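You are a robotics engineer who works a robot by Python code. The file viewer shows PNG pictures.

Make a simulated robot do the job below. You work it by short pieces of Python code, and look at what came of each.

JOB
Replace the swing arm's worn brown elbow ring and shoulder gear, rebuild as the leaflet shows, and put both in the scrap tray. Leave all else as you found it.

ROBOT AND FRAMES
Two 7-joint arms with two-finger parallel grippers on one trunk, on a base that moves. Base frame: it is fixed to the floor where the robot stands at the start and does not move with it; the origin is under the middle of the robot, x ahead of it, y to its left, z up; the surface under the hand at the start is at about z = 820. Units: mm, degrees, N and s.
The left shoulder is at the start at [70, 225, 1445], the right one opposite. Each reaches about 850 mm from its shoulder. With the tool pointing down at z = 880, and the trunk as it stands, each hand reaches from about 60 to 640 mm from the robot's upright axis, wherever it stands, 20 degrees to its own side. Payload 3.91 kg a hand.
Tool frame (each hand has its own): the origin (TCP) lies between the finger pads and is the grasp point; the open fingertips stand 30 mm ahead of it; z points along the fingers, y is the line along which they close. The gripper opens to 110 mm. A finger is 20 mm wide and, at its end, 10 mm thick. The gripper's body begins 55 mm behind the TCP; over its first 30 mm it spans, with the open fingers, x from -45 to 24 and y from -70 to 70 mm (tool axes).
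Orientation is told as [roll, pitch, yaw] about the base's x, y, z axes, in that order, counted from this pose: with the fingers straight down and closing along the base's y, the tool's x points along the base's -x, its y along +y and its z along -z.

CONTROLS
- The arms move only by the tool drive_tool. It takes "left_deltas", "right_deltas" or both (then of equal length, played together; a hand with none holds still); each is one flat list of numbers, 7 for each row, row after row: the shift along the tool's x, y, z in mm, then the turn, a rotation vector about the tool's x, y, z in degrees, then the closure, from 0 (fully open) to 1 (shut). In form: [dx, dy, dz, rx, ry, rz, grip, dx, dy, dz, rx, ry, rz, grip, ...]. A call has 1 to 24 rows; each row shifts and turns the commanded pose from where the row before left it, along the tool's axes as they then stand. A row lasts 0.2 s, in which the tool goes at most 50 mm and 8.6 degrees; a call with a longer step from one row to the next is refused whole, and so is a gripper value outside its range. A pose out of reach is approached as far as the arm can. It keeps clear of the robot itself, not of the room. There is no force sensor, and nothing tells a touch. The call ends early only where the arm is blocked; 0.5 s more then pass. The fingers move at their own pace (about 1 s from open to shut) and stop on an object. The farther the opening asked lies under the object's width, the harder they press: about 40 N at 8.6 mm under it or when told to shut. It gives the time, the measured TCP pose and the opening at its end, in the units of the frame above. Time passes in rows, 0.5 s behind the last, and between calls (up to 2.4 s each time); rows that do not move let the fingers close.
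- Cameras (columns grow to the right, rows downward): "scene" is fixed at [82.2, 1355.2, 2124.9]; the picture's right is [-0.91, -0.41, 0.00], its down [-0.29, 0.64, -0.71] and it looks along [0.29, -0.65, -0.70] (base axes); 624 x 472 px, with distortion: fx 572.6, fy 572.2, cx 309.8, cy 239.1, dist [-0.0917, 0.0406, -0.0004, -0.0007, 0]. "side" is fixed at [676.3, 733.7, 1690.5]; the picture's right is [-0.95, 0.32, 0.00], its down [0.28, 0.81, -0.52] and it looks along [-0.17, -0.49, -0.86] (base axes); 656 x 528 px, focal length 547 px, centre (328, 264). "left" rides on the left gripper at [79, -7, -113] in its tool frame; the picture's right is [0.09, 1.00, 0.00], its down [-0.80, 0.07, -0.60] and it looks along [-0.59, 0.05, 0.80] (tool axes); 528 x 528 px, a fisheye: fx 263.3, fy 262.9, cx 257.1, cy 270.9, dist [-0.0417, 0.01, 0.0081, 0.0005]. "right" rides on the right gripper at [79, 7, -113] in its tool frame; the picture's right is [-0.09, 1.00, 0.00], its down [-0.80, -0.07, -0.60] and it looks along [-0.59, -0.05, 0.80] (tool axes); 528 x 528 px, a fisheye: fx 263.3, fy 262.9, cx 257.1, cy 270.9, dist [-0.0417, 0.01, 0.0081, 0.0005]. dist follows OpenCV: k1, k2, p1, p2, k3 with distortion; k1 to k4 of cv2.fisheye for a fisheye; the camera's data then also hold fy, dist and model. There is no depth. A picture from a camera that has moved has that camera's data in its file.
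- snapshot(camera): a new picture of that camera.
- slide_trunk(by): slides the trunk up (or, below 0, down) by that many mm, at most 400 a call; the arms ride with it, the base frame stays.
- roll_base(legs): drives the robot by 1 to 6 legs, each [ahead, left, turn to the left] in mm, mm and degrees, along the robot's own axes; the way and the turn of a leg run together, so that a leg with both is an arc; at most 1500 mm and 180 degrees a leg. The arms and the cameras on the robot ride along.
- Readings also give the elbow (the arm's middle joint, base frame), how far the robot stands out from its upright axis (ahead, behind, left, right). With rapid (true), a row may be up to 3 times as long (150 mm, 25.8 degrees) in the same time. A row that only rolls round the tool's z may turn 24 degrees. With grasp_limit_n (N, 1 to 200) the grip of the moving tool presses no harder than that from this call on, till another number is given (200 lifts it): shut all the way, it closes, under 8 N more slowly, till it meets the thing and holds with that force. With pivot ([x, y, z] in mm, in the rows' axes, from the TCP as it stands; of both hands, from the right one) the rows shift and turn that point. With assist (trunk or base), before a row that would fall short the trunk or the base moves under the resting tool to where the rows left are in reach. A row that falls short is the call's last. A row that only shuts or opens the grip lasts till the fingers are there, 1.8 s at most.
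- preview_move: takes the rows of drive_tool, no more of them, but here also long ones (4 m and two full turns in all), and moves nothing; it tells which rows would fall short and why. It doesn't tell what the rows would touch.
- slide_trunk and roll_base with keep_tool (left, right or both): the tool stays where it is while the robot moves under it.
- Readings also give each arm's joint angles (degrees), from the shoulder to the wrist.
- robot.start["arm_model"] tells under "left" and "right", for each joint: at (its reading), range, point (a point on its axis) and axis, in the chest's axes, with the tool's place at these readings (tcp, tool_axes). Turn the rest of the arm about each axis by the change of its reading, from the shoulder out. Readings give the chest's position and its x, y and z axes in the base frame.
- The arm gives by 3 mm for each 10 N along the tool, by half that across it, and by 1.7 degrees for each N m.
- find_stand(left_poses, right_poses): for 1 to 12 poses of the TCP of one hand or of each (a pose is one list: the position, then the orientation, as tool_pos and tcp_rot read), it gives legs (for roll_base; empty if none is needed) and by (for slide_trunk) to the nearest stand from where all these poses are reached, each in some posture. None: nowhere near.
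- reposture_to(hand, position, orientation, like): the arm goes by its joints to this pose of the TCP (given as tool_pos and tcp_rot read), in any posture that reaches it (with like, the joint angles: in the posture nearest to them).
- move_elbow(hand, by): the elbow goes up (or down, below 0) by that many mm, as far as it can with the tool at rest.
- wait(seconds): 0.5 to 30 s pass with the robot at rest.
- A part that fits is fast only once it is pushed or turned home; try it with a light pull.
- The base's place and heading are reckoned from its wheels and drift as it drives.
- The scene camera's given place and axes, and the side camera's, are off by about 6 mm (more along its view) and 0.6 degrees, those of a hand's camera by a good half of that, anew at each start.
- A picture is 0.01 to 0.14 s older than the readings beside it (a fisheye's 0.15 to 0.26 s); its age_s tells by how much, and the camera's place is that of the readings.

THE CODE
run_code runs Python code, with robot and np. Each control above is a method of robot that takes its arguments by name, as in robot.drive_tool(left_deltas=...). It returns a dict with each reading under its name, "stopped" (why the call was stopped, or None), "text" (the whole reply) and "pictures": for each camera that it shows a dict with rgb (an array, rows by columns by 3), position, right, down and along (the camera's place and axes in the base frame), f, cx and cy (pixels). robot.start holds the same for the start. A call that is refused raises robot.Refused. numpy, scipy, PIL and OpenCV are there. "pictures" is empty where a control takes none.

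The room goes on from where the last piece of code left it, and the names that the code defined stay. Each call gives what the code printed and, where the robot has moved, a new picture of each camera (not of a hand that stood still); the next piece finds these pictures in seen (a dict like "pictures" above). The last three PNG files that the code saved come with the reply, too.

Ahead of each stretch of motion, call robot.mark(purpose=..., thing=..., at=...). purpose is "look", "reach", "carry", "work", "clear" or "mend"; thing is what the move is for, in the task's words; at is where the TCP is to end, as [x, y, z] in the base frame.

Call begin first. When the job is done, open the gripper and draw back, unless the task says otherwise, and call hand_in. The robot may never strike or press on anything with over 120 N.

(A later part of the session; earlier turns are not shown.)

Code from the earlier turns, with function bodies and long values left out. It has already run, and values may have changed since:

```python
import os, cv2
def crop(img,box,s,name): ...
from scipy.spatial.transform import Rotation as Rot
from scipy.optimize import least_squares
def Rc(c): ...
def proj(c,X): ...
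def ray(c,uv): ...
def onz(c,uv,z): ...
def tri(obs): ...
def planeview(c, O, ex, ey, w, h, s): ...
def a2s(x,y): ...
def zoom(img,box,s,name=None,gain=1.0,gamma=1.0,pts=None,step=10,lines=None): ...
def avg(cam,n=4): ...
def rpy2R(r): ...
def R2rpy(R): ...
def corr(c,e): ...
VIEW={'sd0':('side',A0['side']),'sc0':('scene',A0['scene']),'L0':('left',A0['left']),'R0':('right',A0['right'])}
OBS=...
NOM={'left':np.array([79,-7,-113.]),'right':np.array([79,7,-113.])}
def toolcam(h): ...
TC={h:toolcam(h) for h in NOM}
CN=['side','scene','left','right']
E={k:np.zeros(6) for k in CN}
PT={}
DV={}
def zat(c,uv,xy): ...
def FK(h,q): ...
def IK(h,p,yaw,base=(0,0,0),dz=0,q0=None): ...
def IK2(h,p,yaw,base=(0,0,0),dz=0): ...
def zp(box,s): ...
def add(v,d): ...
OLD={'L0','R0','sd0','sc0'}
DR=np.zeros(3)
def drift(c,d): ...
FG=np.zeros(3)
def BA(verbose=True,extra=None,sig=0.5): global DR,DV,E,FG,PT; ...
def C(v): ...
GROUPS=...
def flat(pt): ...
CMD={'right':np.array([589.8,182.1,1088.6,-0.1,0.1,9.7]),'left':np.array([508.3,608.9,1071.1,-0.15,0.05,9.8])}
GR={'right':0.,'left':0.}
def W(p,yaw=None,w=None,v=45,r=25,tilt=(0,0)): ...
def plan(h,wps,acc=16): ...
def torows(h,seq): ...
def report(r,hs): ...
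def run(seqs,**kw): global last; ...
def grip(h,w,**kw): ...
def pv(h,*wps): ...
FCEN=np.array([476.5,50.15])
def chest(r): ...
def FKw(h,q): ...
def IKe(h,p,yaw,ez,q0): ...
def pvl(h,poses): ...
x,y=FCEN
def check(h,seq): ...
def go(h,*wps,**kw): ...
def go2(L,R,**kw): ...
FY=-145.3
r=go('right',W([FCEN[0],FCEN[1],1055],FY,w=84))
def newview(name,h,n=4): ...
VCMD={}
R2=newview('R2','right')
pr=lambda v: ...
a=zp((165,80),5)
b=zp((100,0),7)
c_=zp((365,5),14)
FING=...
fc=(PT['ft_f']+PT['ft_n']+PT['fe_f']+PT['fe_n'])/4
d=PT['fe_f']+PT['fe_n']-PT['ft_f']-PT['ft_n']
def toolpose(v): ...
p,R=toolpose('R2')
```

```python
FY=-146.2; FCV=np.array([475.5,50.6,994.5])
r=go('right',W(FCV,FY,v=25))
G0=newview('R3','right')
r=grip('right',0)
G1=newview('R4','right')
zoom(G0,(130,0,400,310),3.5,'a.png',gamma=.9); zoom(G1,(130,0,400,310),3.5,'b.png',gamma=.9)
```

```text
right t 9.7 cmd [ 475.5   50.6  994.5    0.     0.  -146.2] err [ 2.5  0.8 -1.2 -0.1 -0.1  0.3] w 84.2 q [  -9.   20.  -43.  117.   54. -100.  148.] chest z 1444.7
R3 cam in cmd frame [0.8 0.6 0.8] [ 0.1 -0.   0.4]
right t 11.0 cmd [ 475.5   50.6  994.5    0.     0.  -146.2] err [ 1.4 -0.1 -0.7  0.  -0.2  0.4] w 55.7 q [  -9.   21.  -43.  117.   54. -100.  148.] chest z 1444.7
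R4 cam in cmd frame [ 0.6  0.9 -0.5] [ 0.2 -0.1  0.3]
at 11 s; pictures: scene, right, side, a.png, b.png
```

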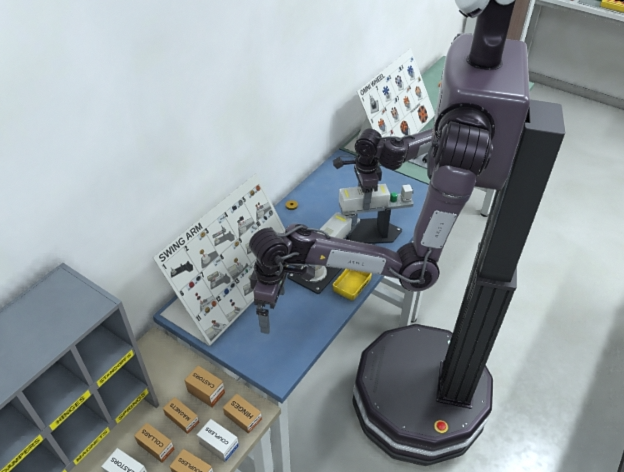

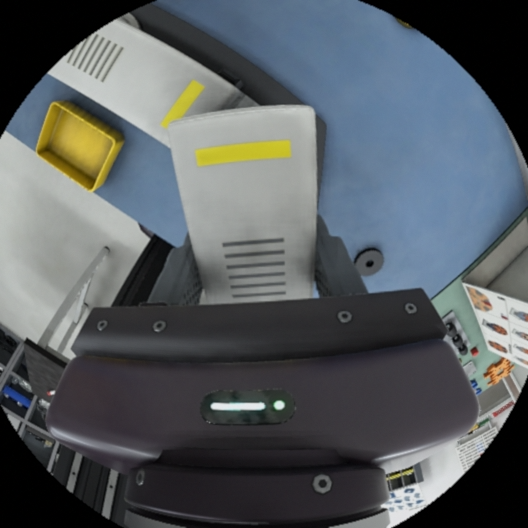

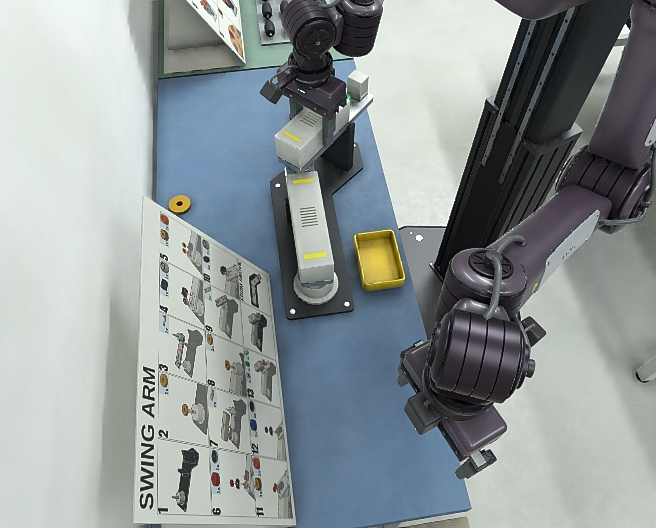

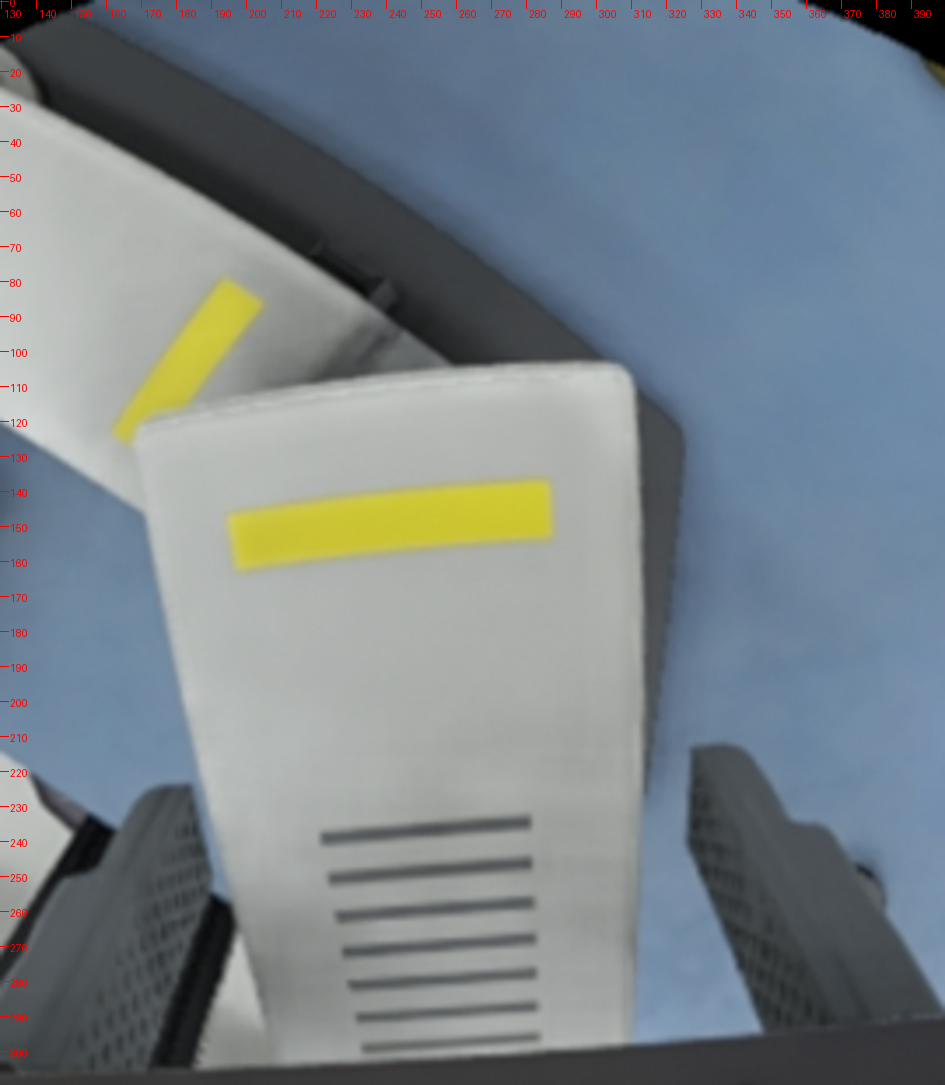

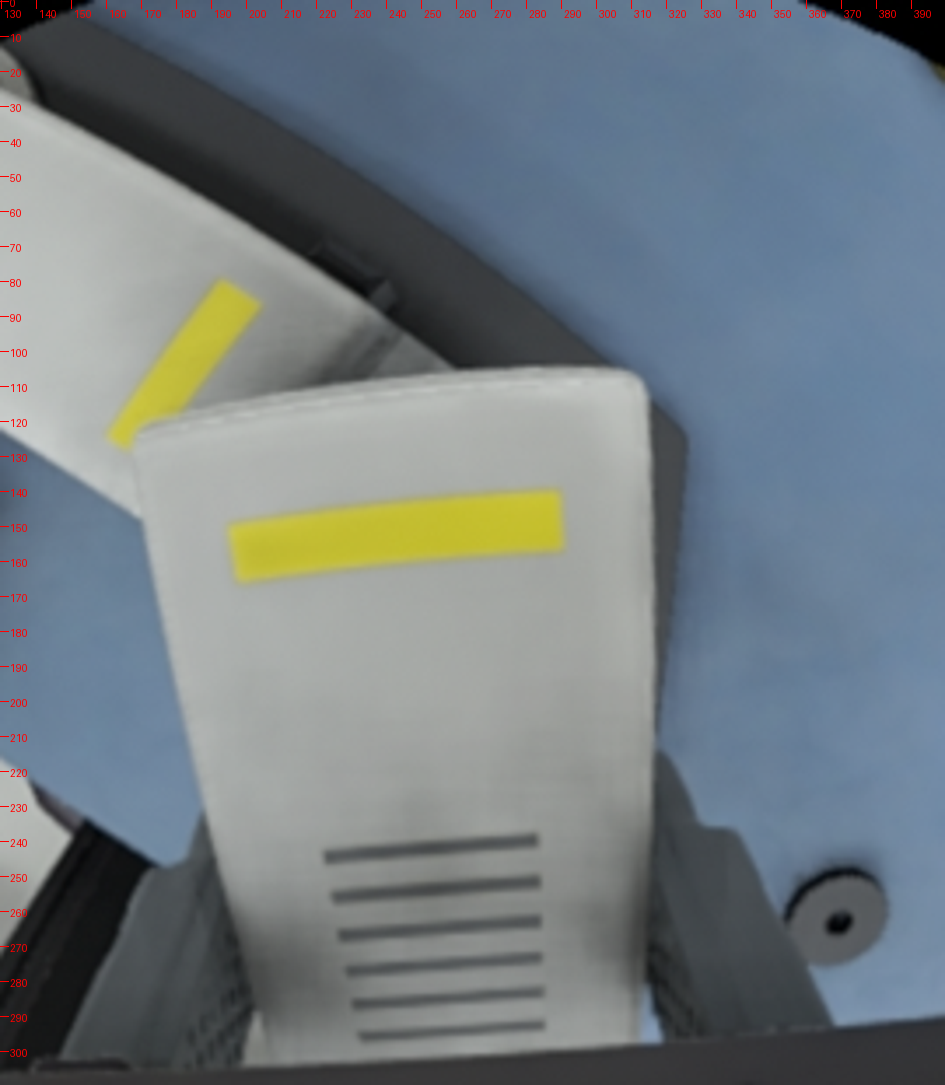

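```python
for i in range(3):
    s=robot.snapshot(camera='right'); print(s['text'][:400].replace('\n',' | '), s['pictures']['right']['age_s'], s['pictures']['right']['position'])
def flow(A,B,box):
    x0,y0,x1,y1=box; g=lambda c:cv2.cvtColor(c['rgb'],cv2.COLOR_RGB2GRAY)[y0:y1,x0:x1].astype(np.float32)
    M=np.eye(2,3,dtype=np.float32); cc,M=cv2.findTransformECC(g(A),g(B),M,cv2.MOTION_TRANSLATION,(3,100,1e-5),None,3); return M[:,2].round(2).tolist(),round(cc,3)
N=avg('right'); print(flow(G1,N,(180,130,300,175)),flow(G1,N,(25,90,135,200)),flow(G0,N,(25,90,135,200)),G0['age_s'],G1['age_s'])
```

```text
taken 0.254 [ 546.1   88.3 1108. ]
taken 0.254 [ 546.1   88.3 1108. ]
taken 0.254 [ 546.1   88.3 1108. ]
([-0.009999999776482582, 0.009999999776482582], 0.982) ([0.0, -0.0], 1.0) ([-1.5299999713897705, 1.149999976158142], 0.996) 0.255 0.254
at 11 s; pictures: none, as the robot has not moved
```

```python
import inspect
SIGV={'R1':4,'L1':4,'R2':6,'R3':6}
def BA(verbose=True,extra=None,sig=0.5):
    global E,PT,DV,FG,DR
    names=[n for n in OBS if len(OBS[n])>1]; used={v for n in names for v in OBS[n]}; hv=[v for v in VIEW if VIEW[v][0] in NOM and v in used]
    for n in names:
        if n not in PT: PT[n]=tri([(C(v),uv) for v,uv in OBS[n].items()])[0]
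    x0=np.concatenate([E[k] for k in CN]+[FG,DR]+[DV.get(v,np.zeros(6)) for v in hv]+[PT[n] for n in names])
    def un(x):
        e={k:x[6*i:6*i+6] for i,k in enumerate(CN)}; fg=x[24:27]; dr=x[27:30]
        dv={v:x[30+6*i:36+6*i] for i,v in enumerate(hv)}; o=30+6*len(hv)
        return e,fg,dr,dv,{n:x[o+3*i:o+3*i+3] for i,n in enumerate(names)}
    byv={v:[n for n in names if v in OBS[n]] for v in VIEW}
    def res(x,det=False):
        e,fg,dr,dv,pt=un(x); r=[]; D={}
        for v,ns in byv.items():
            if not ns: continue
            c=corr(VIEW[v][1],e[VIEW[v][0]]+dv.get(v,0))
            if v in OLD or VIEW[v][0] not in NOM: c=drift(c,dr)
            d=proj(c,[pt[n] for n in ns])-np.array([OBS[n][v] for n in ns]); r.append(d.ravel()/sig); D[v]=dict(zip(ns,d))
        tc={h:corr(TC[h],e[h]) for h in NOM}
        for h,w,(fx,s),uv in FING:
            d=proj(tc[h],[fx*(1+fg[2]/10),s*(w/2+fg[0]),30+fg[1]])[0]-uv; r.append(d/0.7); D[(h,w,fx,s)]=d
        for k in CN:
            s=np.array([4,4,8,.45,.45,.45]) if k in('side','scene') else np.array([2,2,4,.3,.3,.3])
            r.append(e[k]/s)
        for v in hv: r.append(dv[v]/np.array([.7,.7,.7,.15,.15,.15])/SIGV.get(v,1))
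        r.append(fg/np.array([1,1,.5])); r.append(dr/np.array([4,4,.5]))
        r.append(np.array(flat(pt)))
        return D if det else np.concatenate(r)
    s=least_squares(res,x0,loss='soft_l1',f_scale=2,x_scale='jac',max_nfev=12)
    E,FG,DR,DV2,PT2=un(s.x); PT.update(PT2); DV.update(DV2)
    if verbose:
        print('cost',s.cost,'drift',DR,'fg',FG)
        for k in CN: print(k,np.array2string(E[k],precision=2))
        D=res(s.x,True)
        for v,d in D.items():
            if isinstance(d,dict): print(v,'rms %.2f'%np.sqrt(np.mean(np.array(list(d.values()))**2)),{n:np.round(q,1).tolist() for n,q in d.items() if np.abs(q).max()>1},DV.get(v,''))
            elif np.abs(d).max()>.8: print(v,d)
a=zp((130,0),3.5)
add('R4',{'fe_n':a(233,553),'fe_f':a(563,519),'fv3':a(538,840),'ue_f':a(243,291),'gear':a(839,922),'fv4':a(324,857)})
add('R2',{'fv4':zp((165,80),5)(338,581)}); add('sd0',{'fv4':(312.75,126.4)}); GROUPS[1].append('fv4')
zoom(G1,(25,5,215,200),5,'a.png',pts=proj(C('R4'),[PT[n] for n in PT]))
```

```text
at 11 s; pictures: a.png
```

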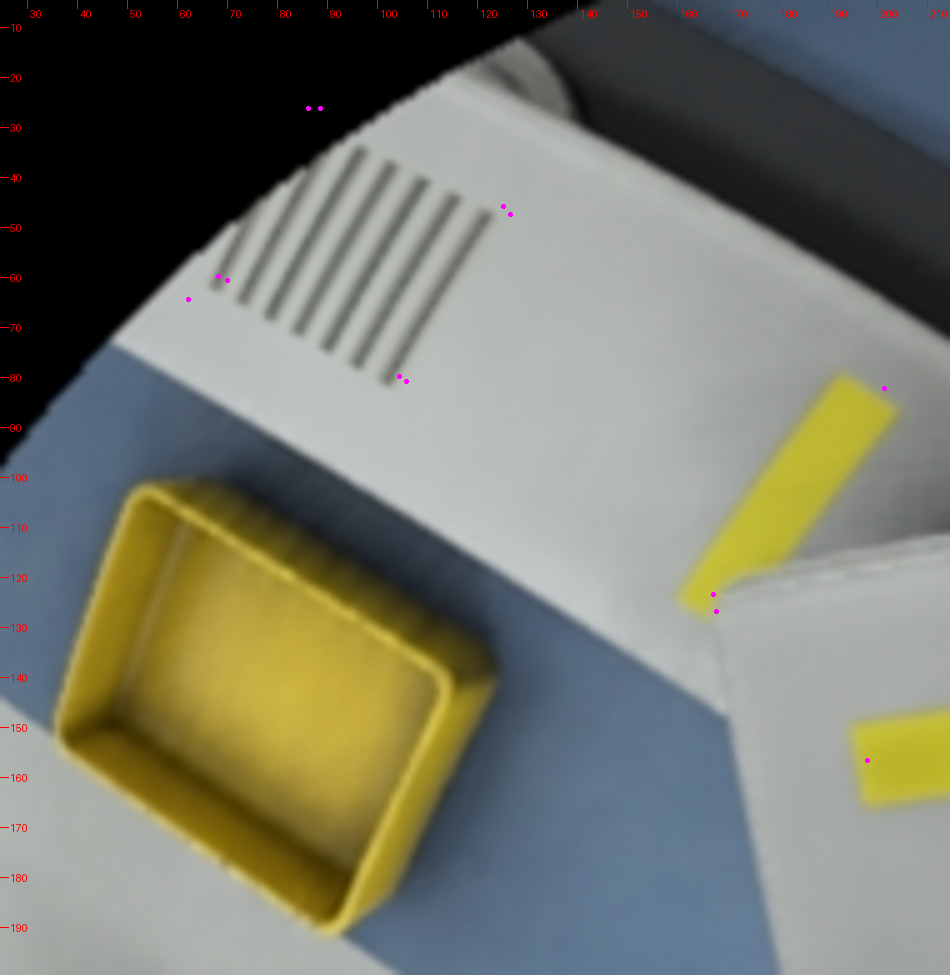

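```python
a=zp((25,5),5)
add('R4',{'uv1n':a(387,384),'uv4n':a(487,211),'uv2n':a(213,290),'ue_f':a(870,390),'tr1':a(445,682),'tr2':a(332,934),'tr3':a(59,742),'tr4':a(142,489)})
add('sd0',{'tr1':(354.5,234.5),'tr2':(392,230.5),'tr3':(403.5,277.5),'tr4':(364.5,283.5)})
BA()
p,R=toolpose('R4'); print('tool by vision',p,R2rpy(R))
def hold(h,n=2): return [(CMD[h].copy(),GR[h])]*n
def gos(h,*wps,n=2,**kw):
    s=plan(h,list(wps)); check(h,s); return run({h:s+[s[-1]]*n},**kw)
robot.mark(purpose='work',thing='forearm cover',at=[475.5,50.6,1010])
r=gos('right',W([None,None,1010],v=5),n=1)
N=avg('right'); print(flow(G1,N,(180,130,300,175)),flow(G1,N,(25,90,135,200)))
zoom(avg('side'),(260,60,390,200),8,'a.png',gamma=0.8)
```

```text
cost 33.97948366774297 drift [-3.9 -2.8 -0.2] fg [ 1.1  0.2 -0.5]
side [-1.2  -1.1  -0.34  0.18  0.33  0.04]
scene [ 1.2  -0.46 -2.25 -0.32 -0.33  0.11]
left [ 0.03  1.37  2.54  0.04  0.18 -0.08]
right [-0.59  2.12  5.6   0.17 -0.32  0.18]
sd0 rms 0.27 {} 
sc0 rms 0.27 {} 
L0 rms 0.25 {} [-0.2  0.3 -0.4  0.   0.1 -0. ]
R0 rms 0.16 {} [ 0.1 -0.2 -0.  -0.  -0.   0. ]
R1 rms 0.15 {} [-0.7 -0.3  0.4 -0.3  0.1  0. ]
L1 rms 0.16 {} [ 0.2  0.4  0.6 -0.2 -0.1  0.1]
R2 rms 0.13 {} [-1.9  1.1 -1.5 -0.2 -0.8  1.2]
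R4 rms 0.12 {} [-0.  -0.4  0.3 -0.  -0.1 -0.1]
tool by vision [476.5  49.7 994.8] [  -0.1   -0.2 -145.9]
right t 12.1 cmd [ 475.5   50.6 1010.     0.     0.  -146.2] err [ 0.5 -0.4 -2.   0.  -0.2  0.3] w 55.7 q [  -8.   23.  -45.  120.   54. -103.  151.] chest z 1444.7
([0.0, -0.009999999776482582], 0.974) ([4.480000019073486, -2.880000114440918], 0.979)
at 12 s; pictures: scene, right, side, a.png
```

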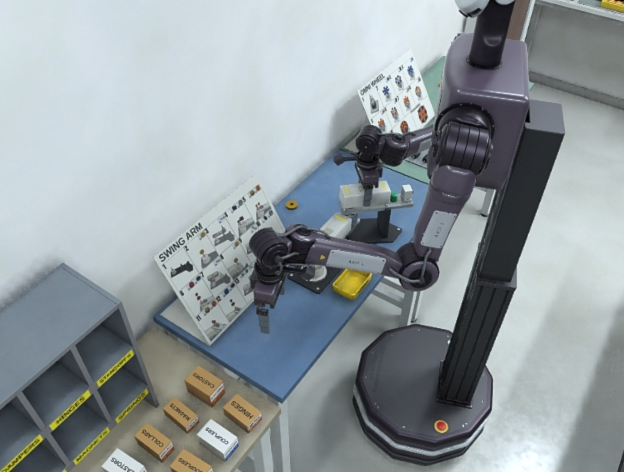

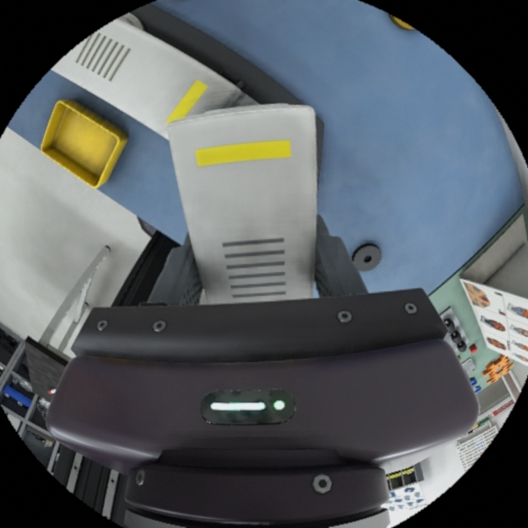

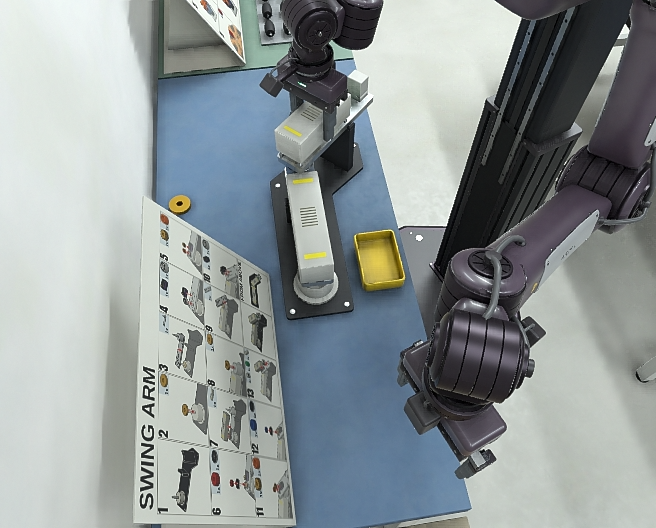

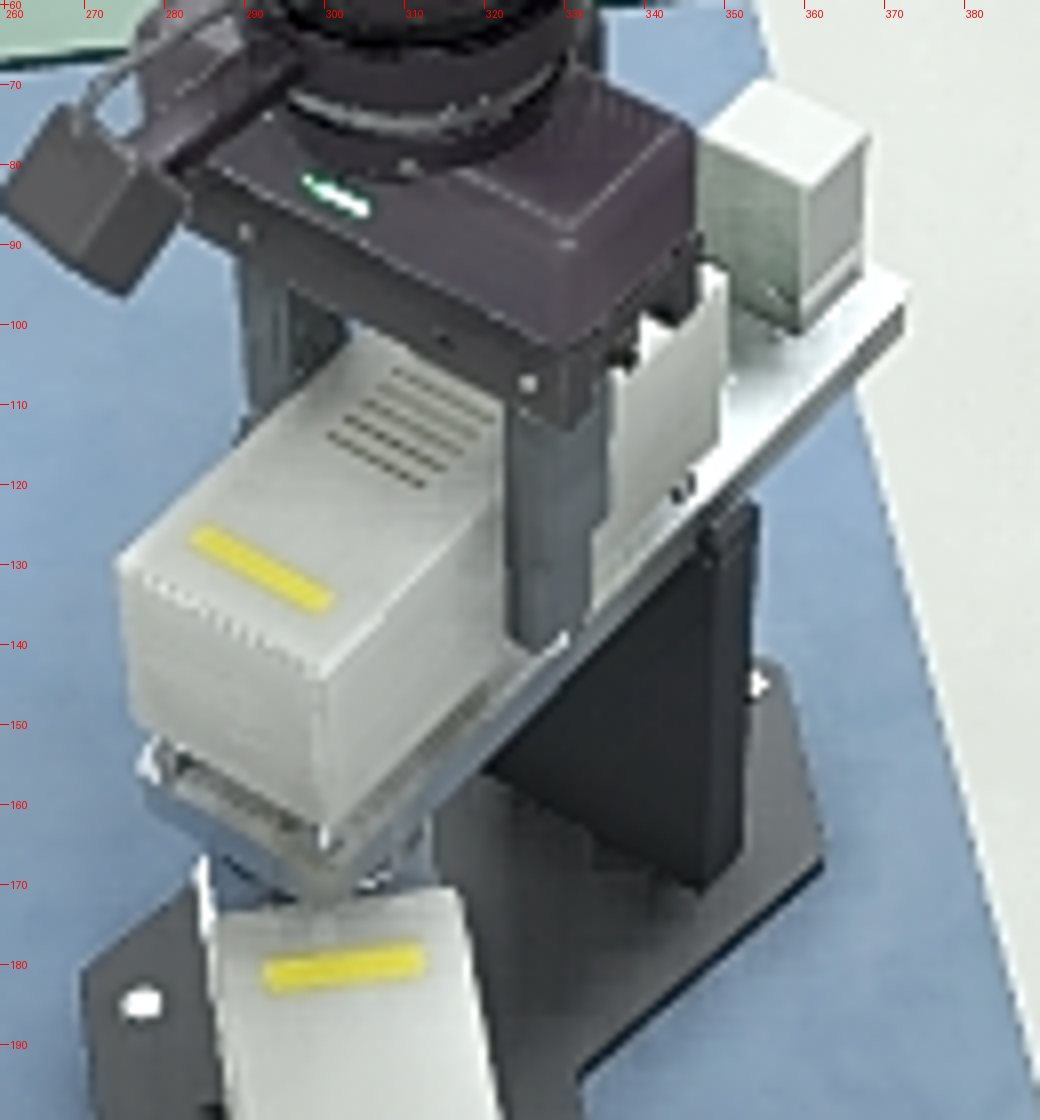

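```python
def T2B(X,Y): c,s=np.cos(np.radians(-10.2)),np.sin(np.radians(-10.2)); return np.array([c*X-s*Y,s*X+c*Y])
def B2T(p): c,s=np.cos(np.radians(-10.2)),np.sin(np.radians(-10.2)); return np.array([c*p[0]+s*p[1],-s*p[0]+c*p[1]])
PK={}
pk=T2B(585,-45); print(pk)
w=[W([None,None,1085],v=25,r=25),W([pk[0],pk[1],1060],-100,r=60),W([pk[0],pk[1],880],-100,r=5),W([pk[0],pk[1],858.5],-100,v=9)]
s=plan('right',w); print(len(s)); 
for q,g in s: print(q)
check('right',s)
```

```text
[ 567.8 -147.9]
17
[ 475.5   50.6 1020.3    0.     0.  -146.2]
[ 475.5   50.6 1043.     0.     0.  -146.2]
[ 475.7   50.2 1067.     0.     0.  -146.1]
[ 482.4   35.7 1082.8    0.     0.  -142.7]
[ 495.4    7.8 1079.6    0.     0.  -136.2]
[ 510.8  -25.4 1075.4    0.     0.  -128.5]
[ 526.3  -58.6 1071.2    0.     0.  -120.8]
[ 541.7  -91.8 1067.1    0.     0.  -113.1]
[ 557.2 -125.  1057.7    0.     0.  -105.3]
[ 566.9 -145.9 1022.5    0.     0.  -100.5]
[ 567.8 -147.9  979.3    0.     0.  -100. ]
[ 567.8 -147.9  936.3    0.     0.  -100. ]
[ 567.8 -147.9  902.9    0.     0.  -100. ]
[ 567.8 -147.9  884.3    0.     0.  -100. ]
[ 567.8 -147.9  874.7    0.     0.  -100. ]
[ 567.8 -147.9  866.     0.     0.  -100. ]
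[ 567.8 -147.9  858.5    0.     0.  -100. ]
at 12 s; pictures: scene, side
```

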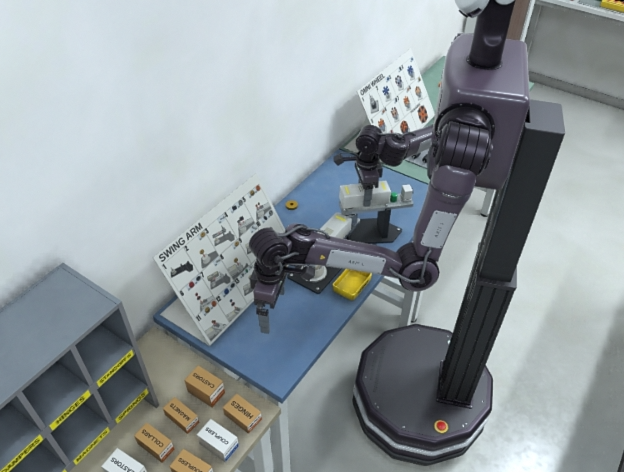

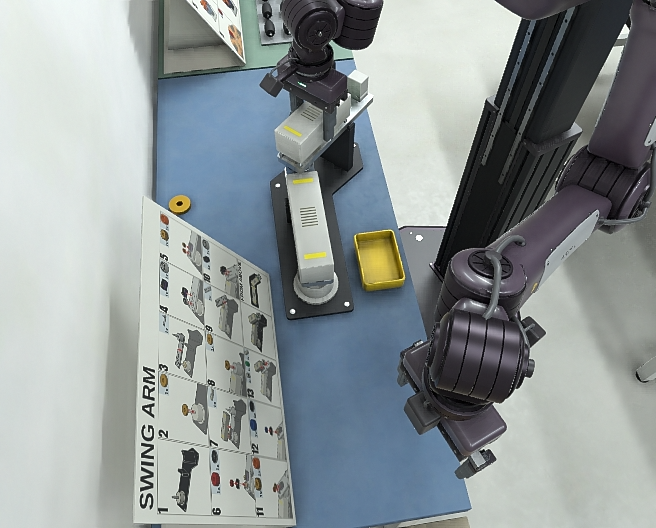

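```python
robot.mark(purpose='carry',thing='forearm cover',at=[pk[0],pk[1],858])
w=[W([None,None,1077],v=25,r=20),W([pk[0],pk[1],1050],-100,r=70),W([pk[0],pk[1],878],-100,r=5),W([pk[0],pk[1],858],-100,v=9)]
r=gos('right',*w)
P1=newview('R5','right'); print(flow(G1,P1,(180,130,300,175)))
S1=avg('side',8); SC1=avg('scene',8)
zoom(S1,(190,60,390,200),6,'a.png',gamma=0.8); zoom(SC1,(310,140,425,245),9,'b.png',gamma=0.8); zoom(P1,(0,0,400,310),3,'c.png',gamma=.8)
```

```text
right t 16.3 cmd [ 567.8 -147.9  858.     0.     0.  -100. ] err [ 1.6 -0.6 -0.8  0.  -0.1  0.3] w 55.7 q [ -7.  -8.  20.  86.  23. -76.  66.] chest z 1444.9
R5 cam in cmd frame [-0.4  1.1 -0.7] [ 0.1 -0.1  0.3]
([1.2599999904632568, 0.5], 0.691)
at 16 s; pictures: scene, right, side, a.png, b.png, c.png
```

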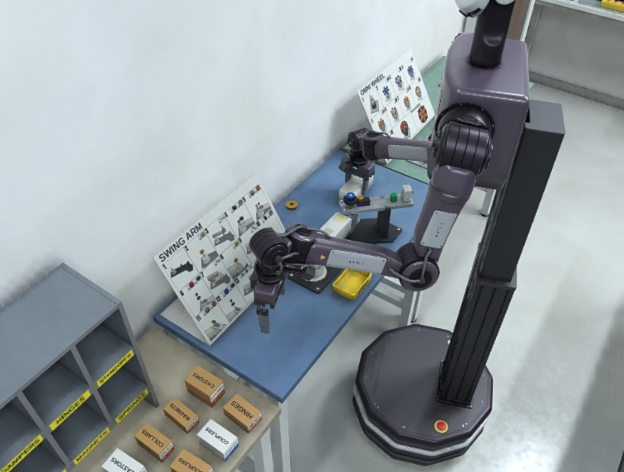

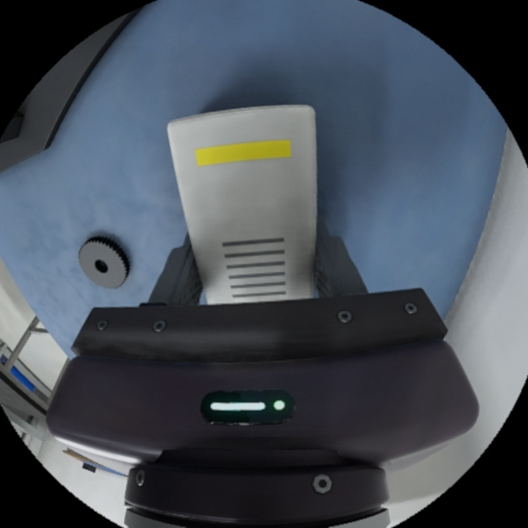

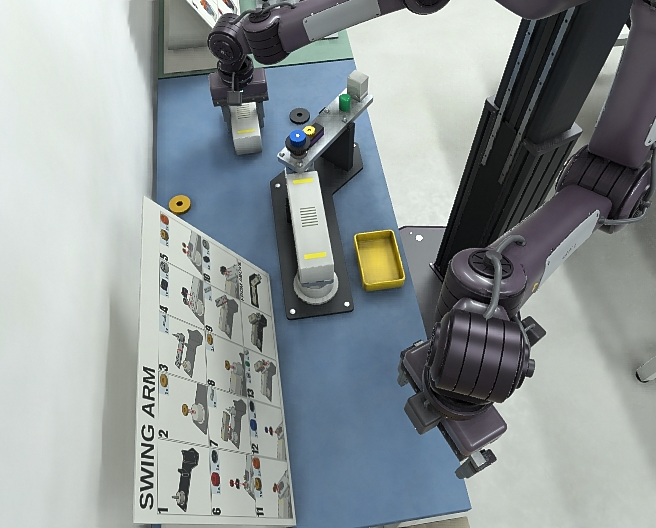

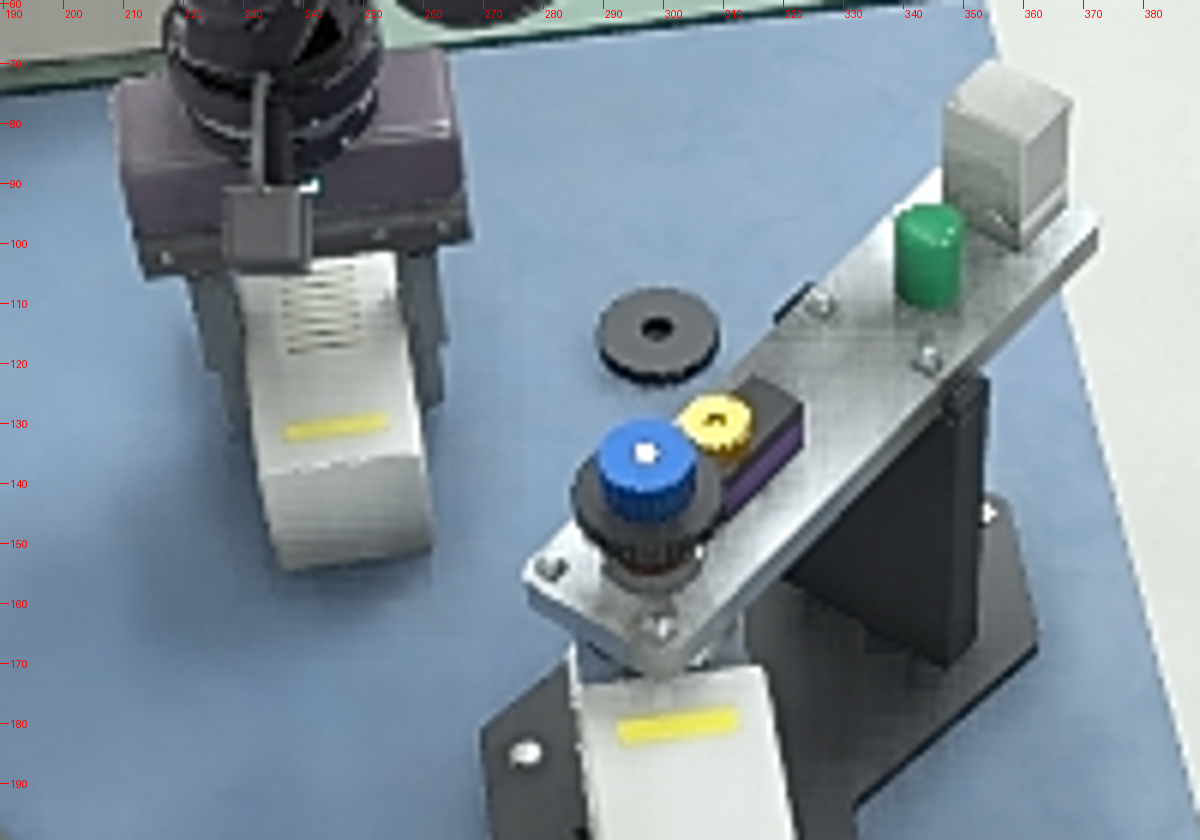

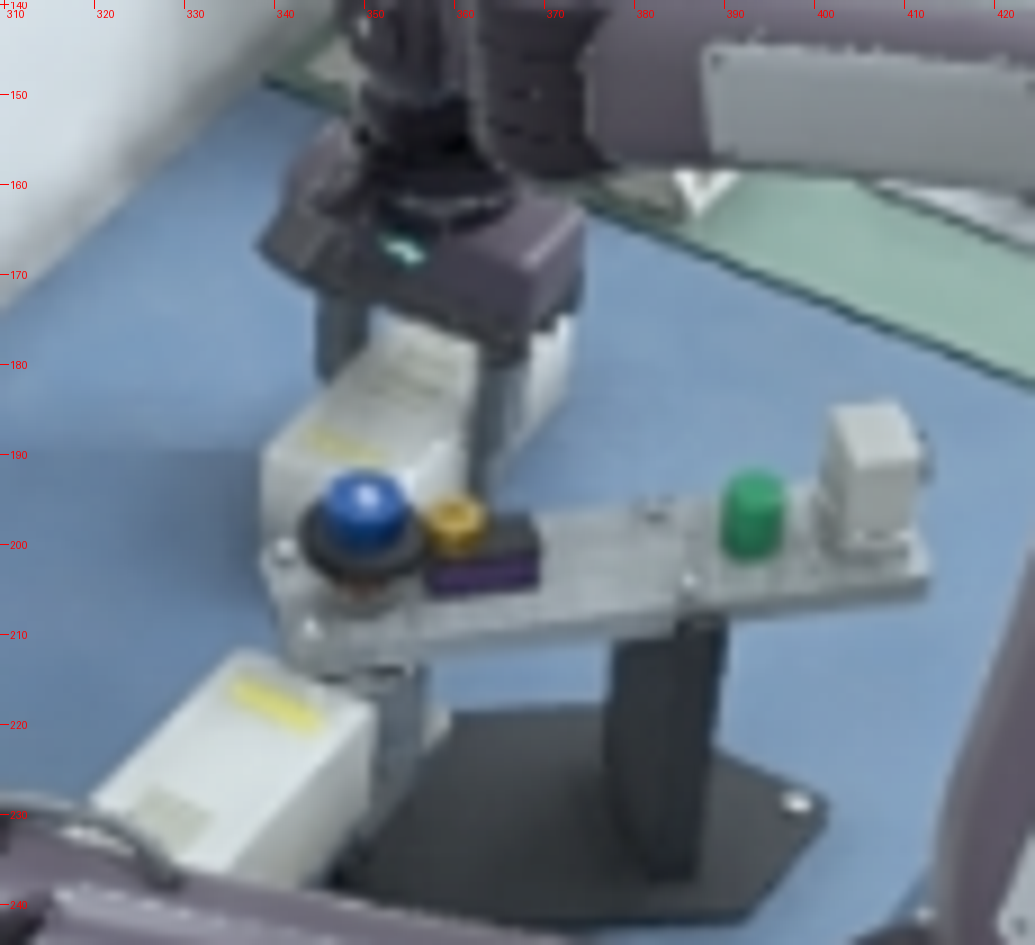

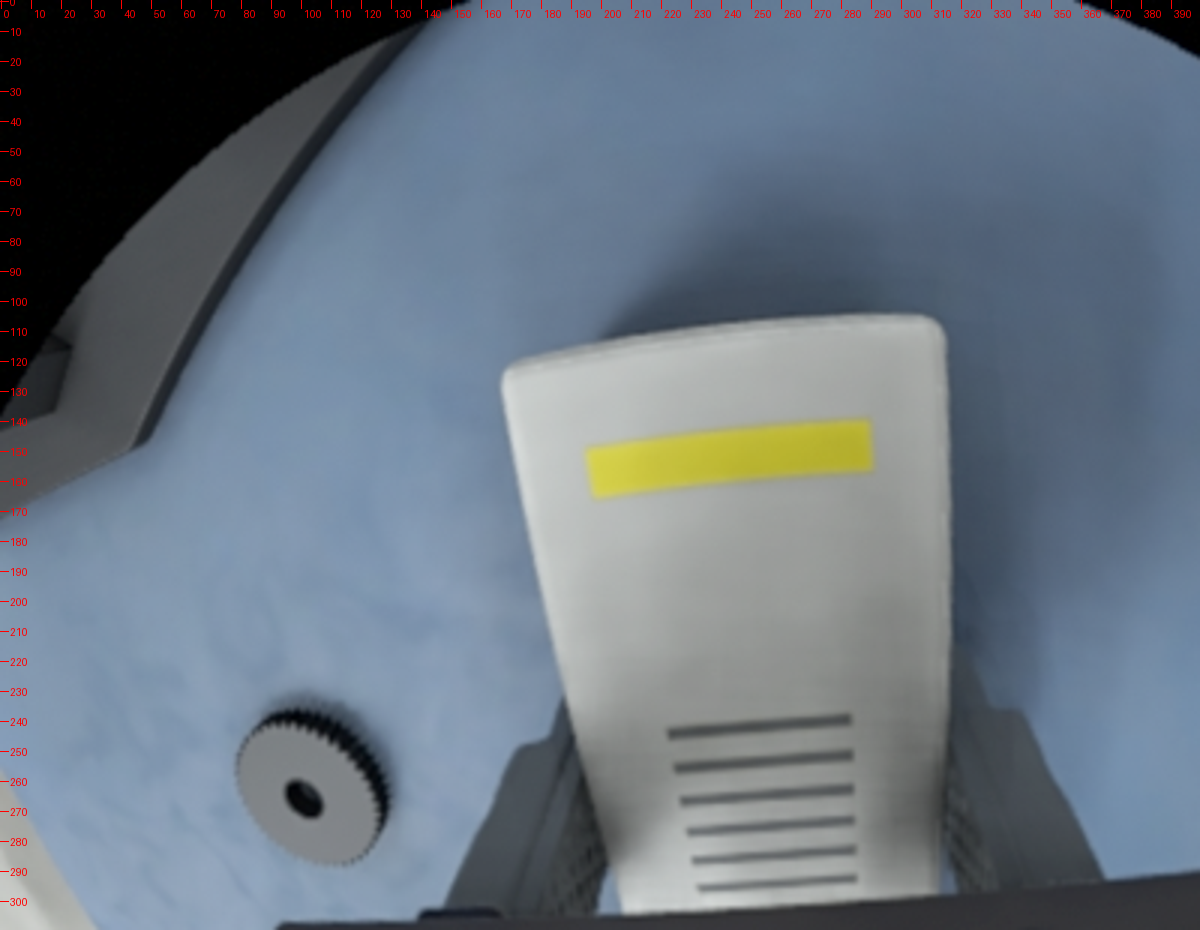

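```python
a=zp((190,60),6); b=zp((310,140),9); c_=zp((0,0),3)
add('sd0',{'gear':a(657,327),'epost':a(646,452),'epin':a(715,419),'green':a(929,222)}); add('R5',{'gear':c_(304,799)})
add('sc0',{'epost':b(366,495),'epin':b(454,512),'screwD':b(797,802)})
BA(verbose=False)
for n in ['gear','epost','epin','ring','green']: print(n,PT[n])
p,R=toolpose('R5'); print('tool',p,R2rpy(R),DV['R5'])
def circ(c,cen,r,n=72):
    t=np.linspace(0,2*np.pi,n+1); return proj(c,np.array(cen)+np.stack([r*np.cos(t),r*np.sin(t),0*t],1))
g=PT['gear']; c5=C('R5')
zoom(P1,(70,222,140,298),13,'a.png',gamma=.6,lines=[circ(c5,g,21.5),circ(c5,g-[0,0,8],21.5),circ(c5,g,5.2)])
sd=C('sd0'); e=PT['epost']
zoom(S1,(270,115,330,180),16,'b.png',gamma=.7,lines=[circ(sd,[e[0],e[1],z],r) for z,r in [(1000,15),(986,21.5)]])
for nm,(u,v) in {'peg1':(a(551,563),b(285,548)),'peg2':(a(662,622),b(312,628)),'peg3':(a(929,355),b(690,582)),'peg4':(a(820,298),b(655,510))}.items(): print(nm,tri([(sd,u),(C('sc0'),v)]))
```

```text
gear [ 448.2 -144.9  827. ]
epost [511.6  73.7 998. ]
epin [485.5  56.  985.6]
ring [744.6  11.9 828.5]
green [395.6  -5.3 981. ]
tool [ 569.2 -149.   858.8] [ -0.   -0.1 -99.7] [ 0.1  0.2  0.1  0.  -0.   0. ]
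peg1 (array([541.8,  69.4, 959. ]), [array([-0. , -0.4]), array([-0.1,  0.2])])
peg2 (array([517.8, 102.9, 958.8]), [array([-0. ,  0.2]), array([ 0. , -0.1])])
peg3 (array([407.6,  26.3, 958.7]), [array([-0. ,  0.1]), array([-0., -0.])])
peg4 (array([431.5,  -7.8, 957.6]), [array([0. , 0.6]), array([ 0.1, -0.3])])
at 16 s; pictures: a.png, b.png
```

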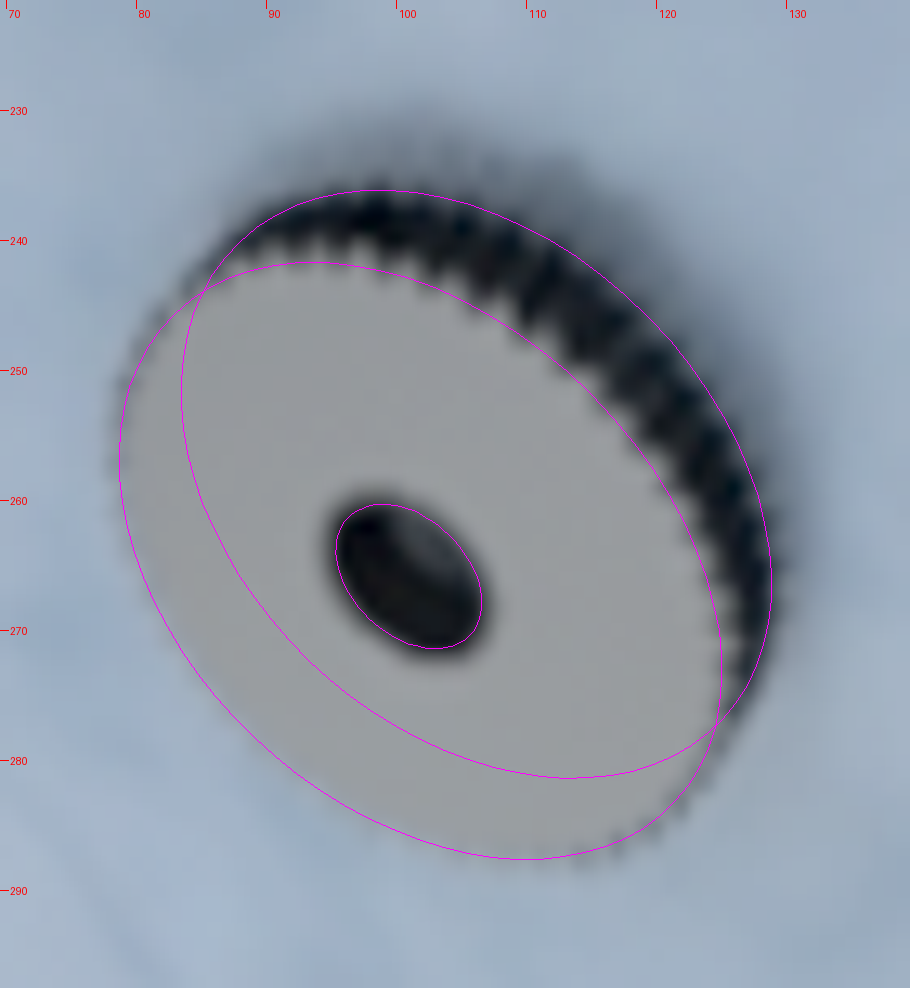

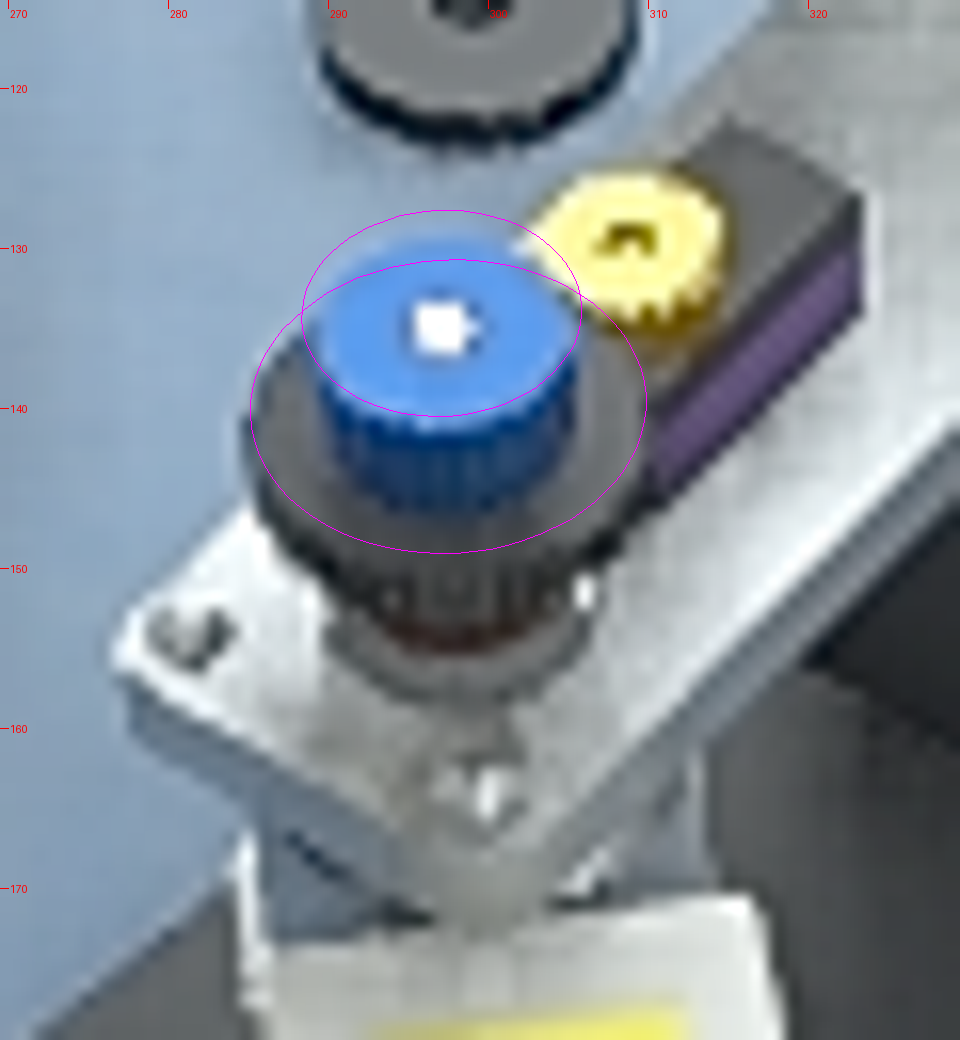

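```python
TZ=819.
PK['fcover']=CMD['right'].copy()
robot.mark(purpose='clear',thing='forearm cover',at=[567.8,-147.9,930])
r=run({'right':[(CMD['right'].copy(),1-76/110)]*2})
P2=newview('R6','right'); print(flow(P1,P2,(180,130,300,175)),flow(P1,P2,(70,222,140,298)))
EY=-146.2; EP=np.array([510.4,74.6])
robot.mark(purpose='reach',thing='blue cap on the elbow',at=[510.4,74.6,1016])
r=gos('right',W([None,None,935],r=25),W([538,-15,1050],-125,w=52,r=50),W([EP[0],EP[1],1042],EY))
H1=newview('R7','right')
zoom(H1,(170,130,350,310),6,'a.png',gamma=.7,pts=proj(C('R7'),[PT[n] for n in PT]))
zoom(H1,(60,0,400,150),3.5,'b.png',gamma=.8,pts=proj(C('R7'),[PT[n] for n in PT]))
```

```text
right t 17.3 cmd [ 567.8 -147.9  858.     0.     0.  -100. ] err [ 0.9 -0.9 -1.2 -0.1 -0.1  0.3] w 75.4 q [ -7.  -8.  20.  86.  23. -76.  66.] chest z 1444.8
R6 cam in cmd frame [-0.4  0.3  1. ] [ 0.2 -0.1  0.4]
([-0.15000000596046448, -1.850000023841858], 0.987) ([-0.8799999952316284, -0.2800000011920929], 0.954)
right t 20.5 cmd [ 510.4   74.6 1042.     0.     0.  -146.2] err [-0.8  0.  -1.5  0.  -0.2  0.1] w 52.4 q [  -0.   19.  -43.  118.   44. -110.  158.] chest z 1444.8
R7 cam in cmd frame [-0.4  0.2  0.8] [ 0.1 -0.1  0.2]
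at 21 s; pictures: scene, right, side, a.png, b.png
```

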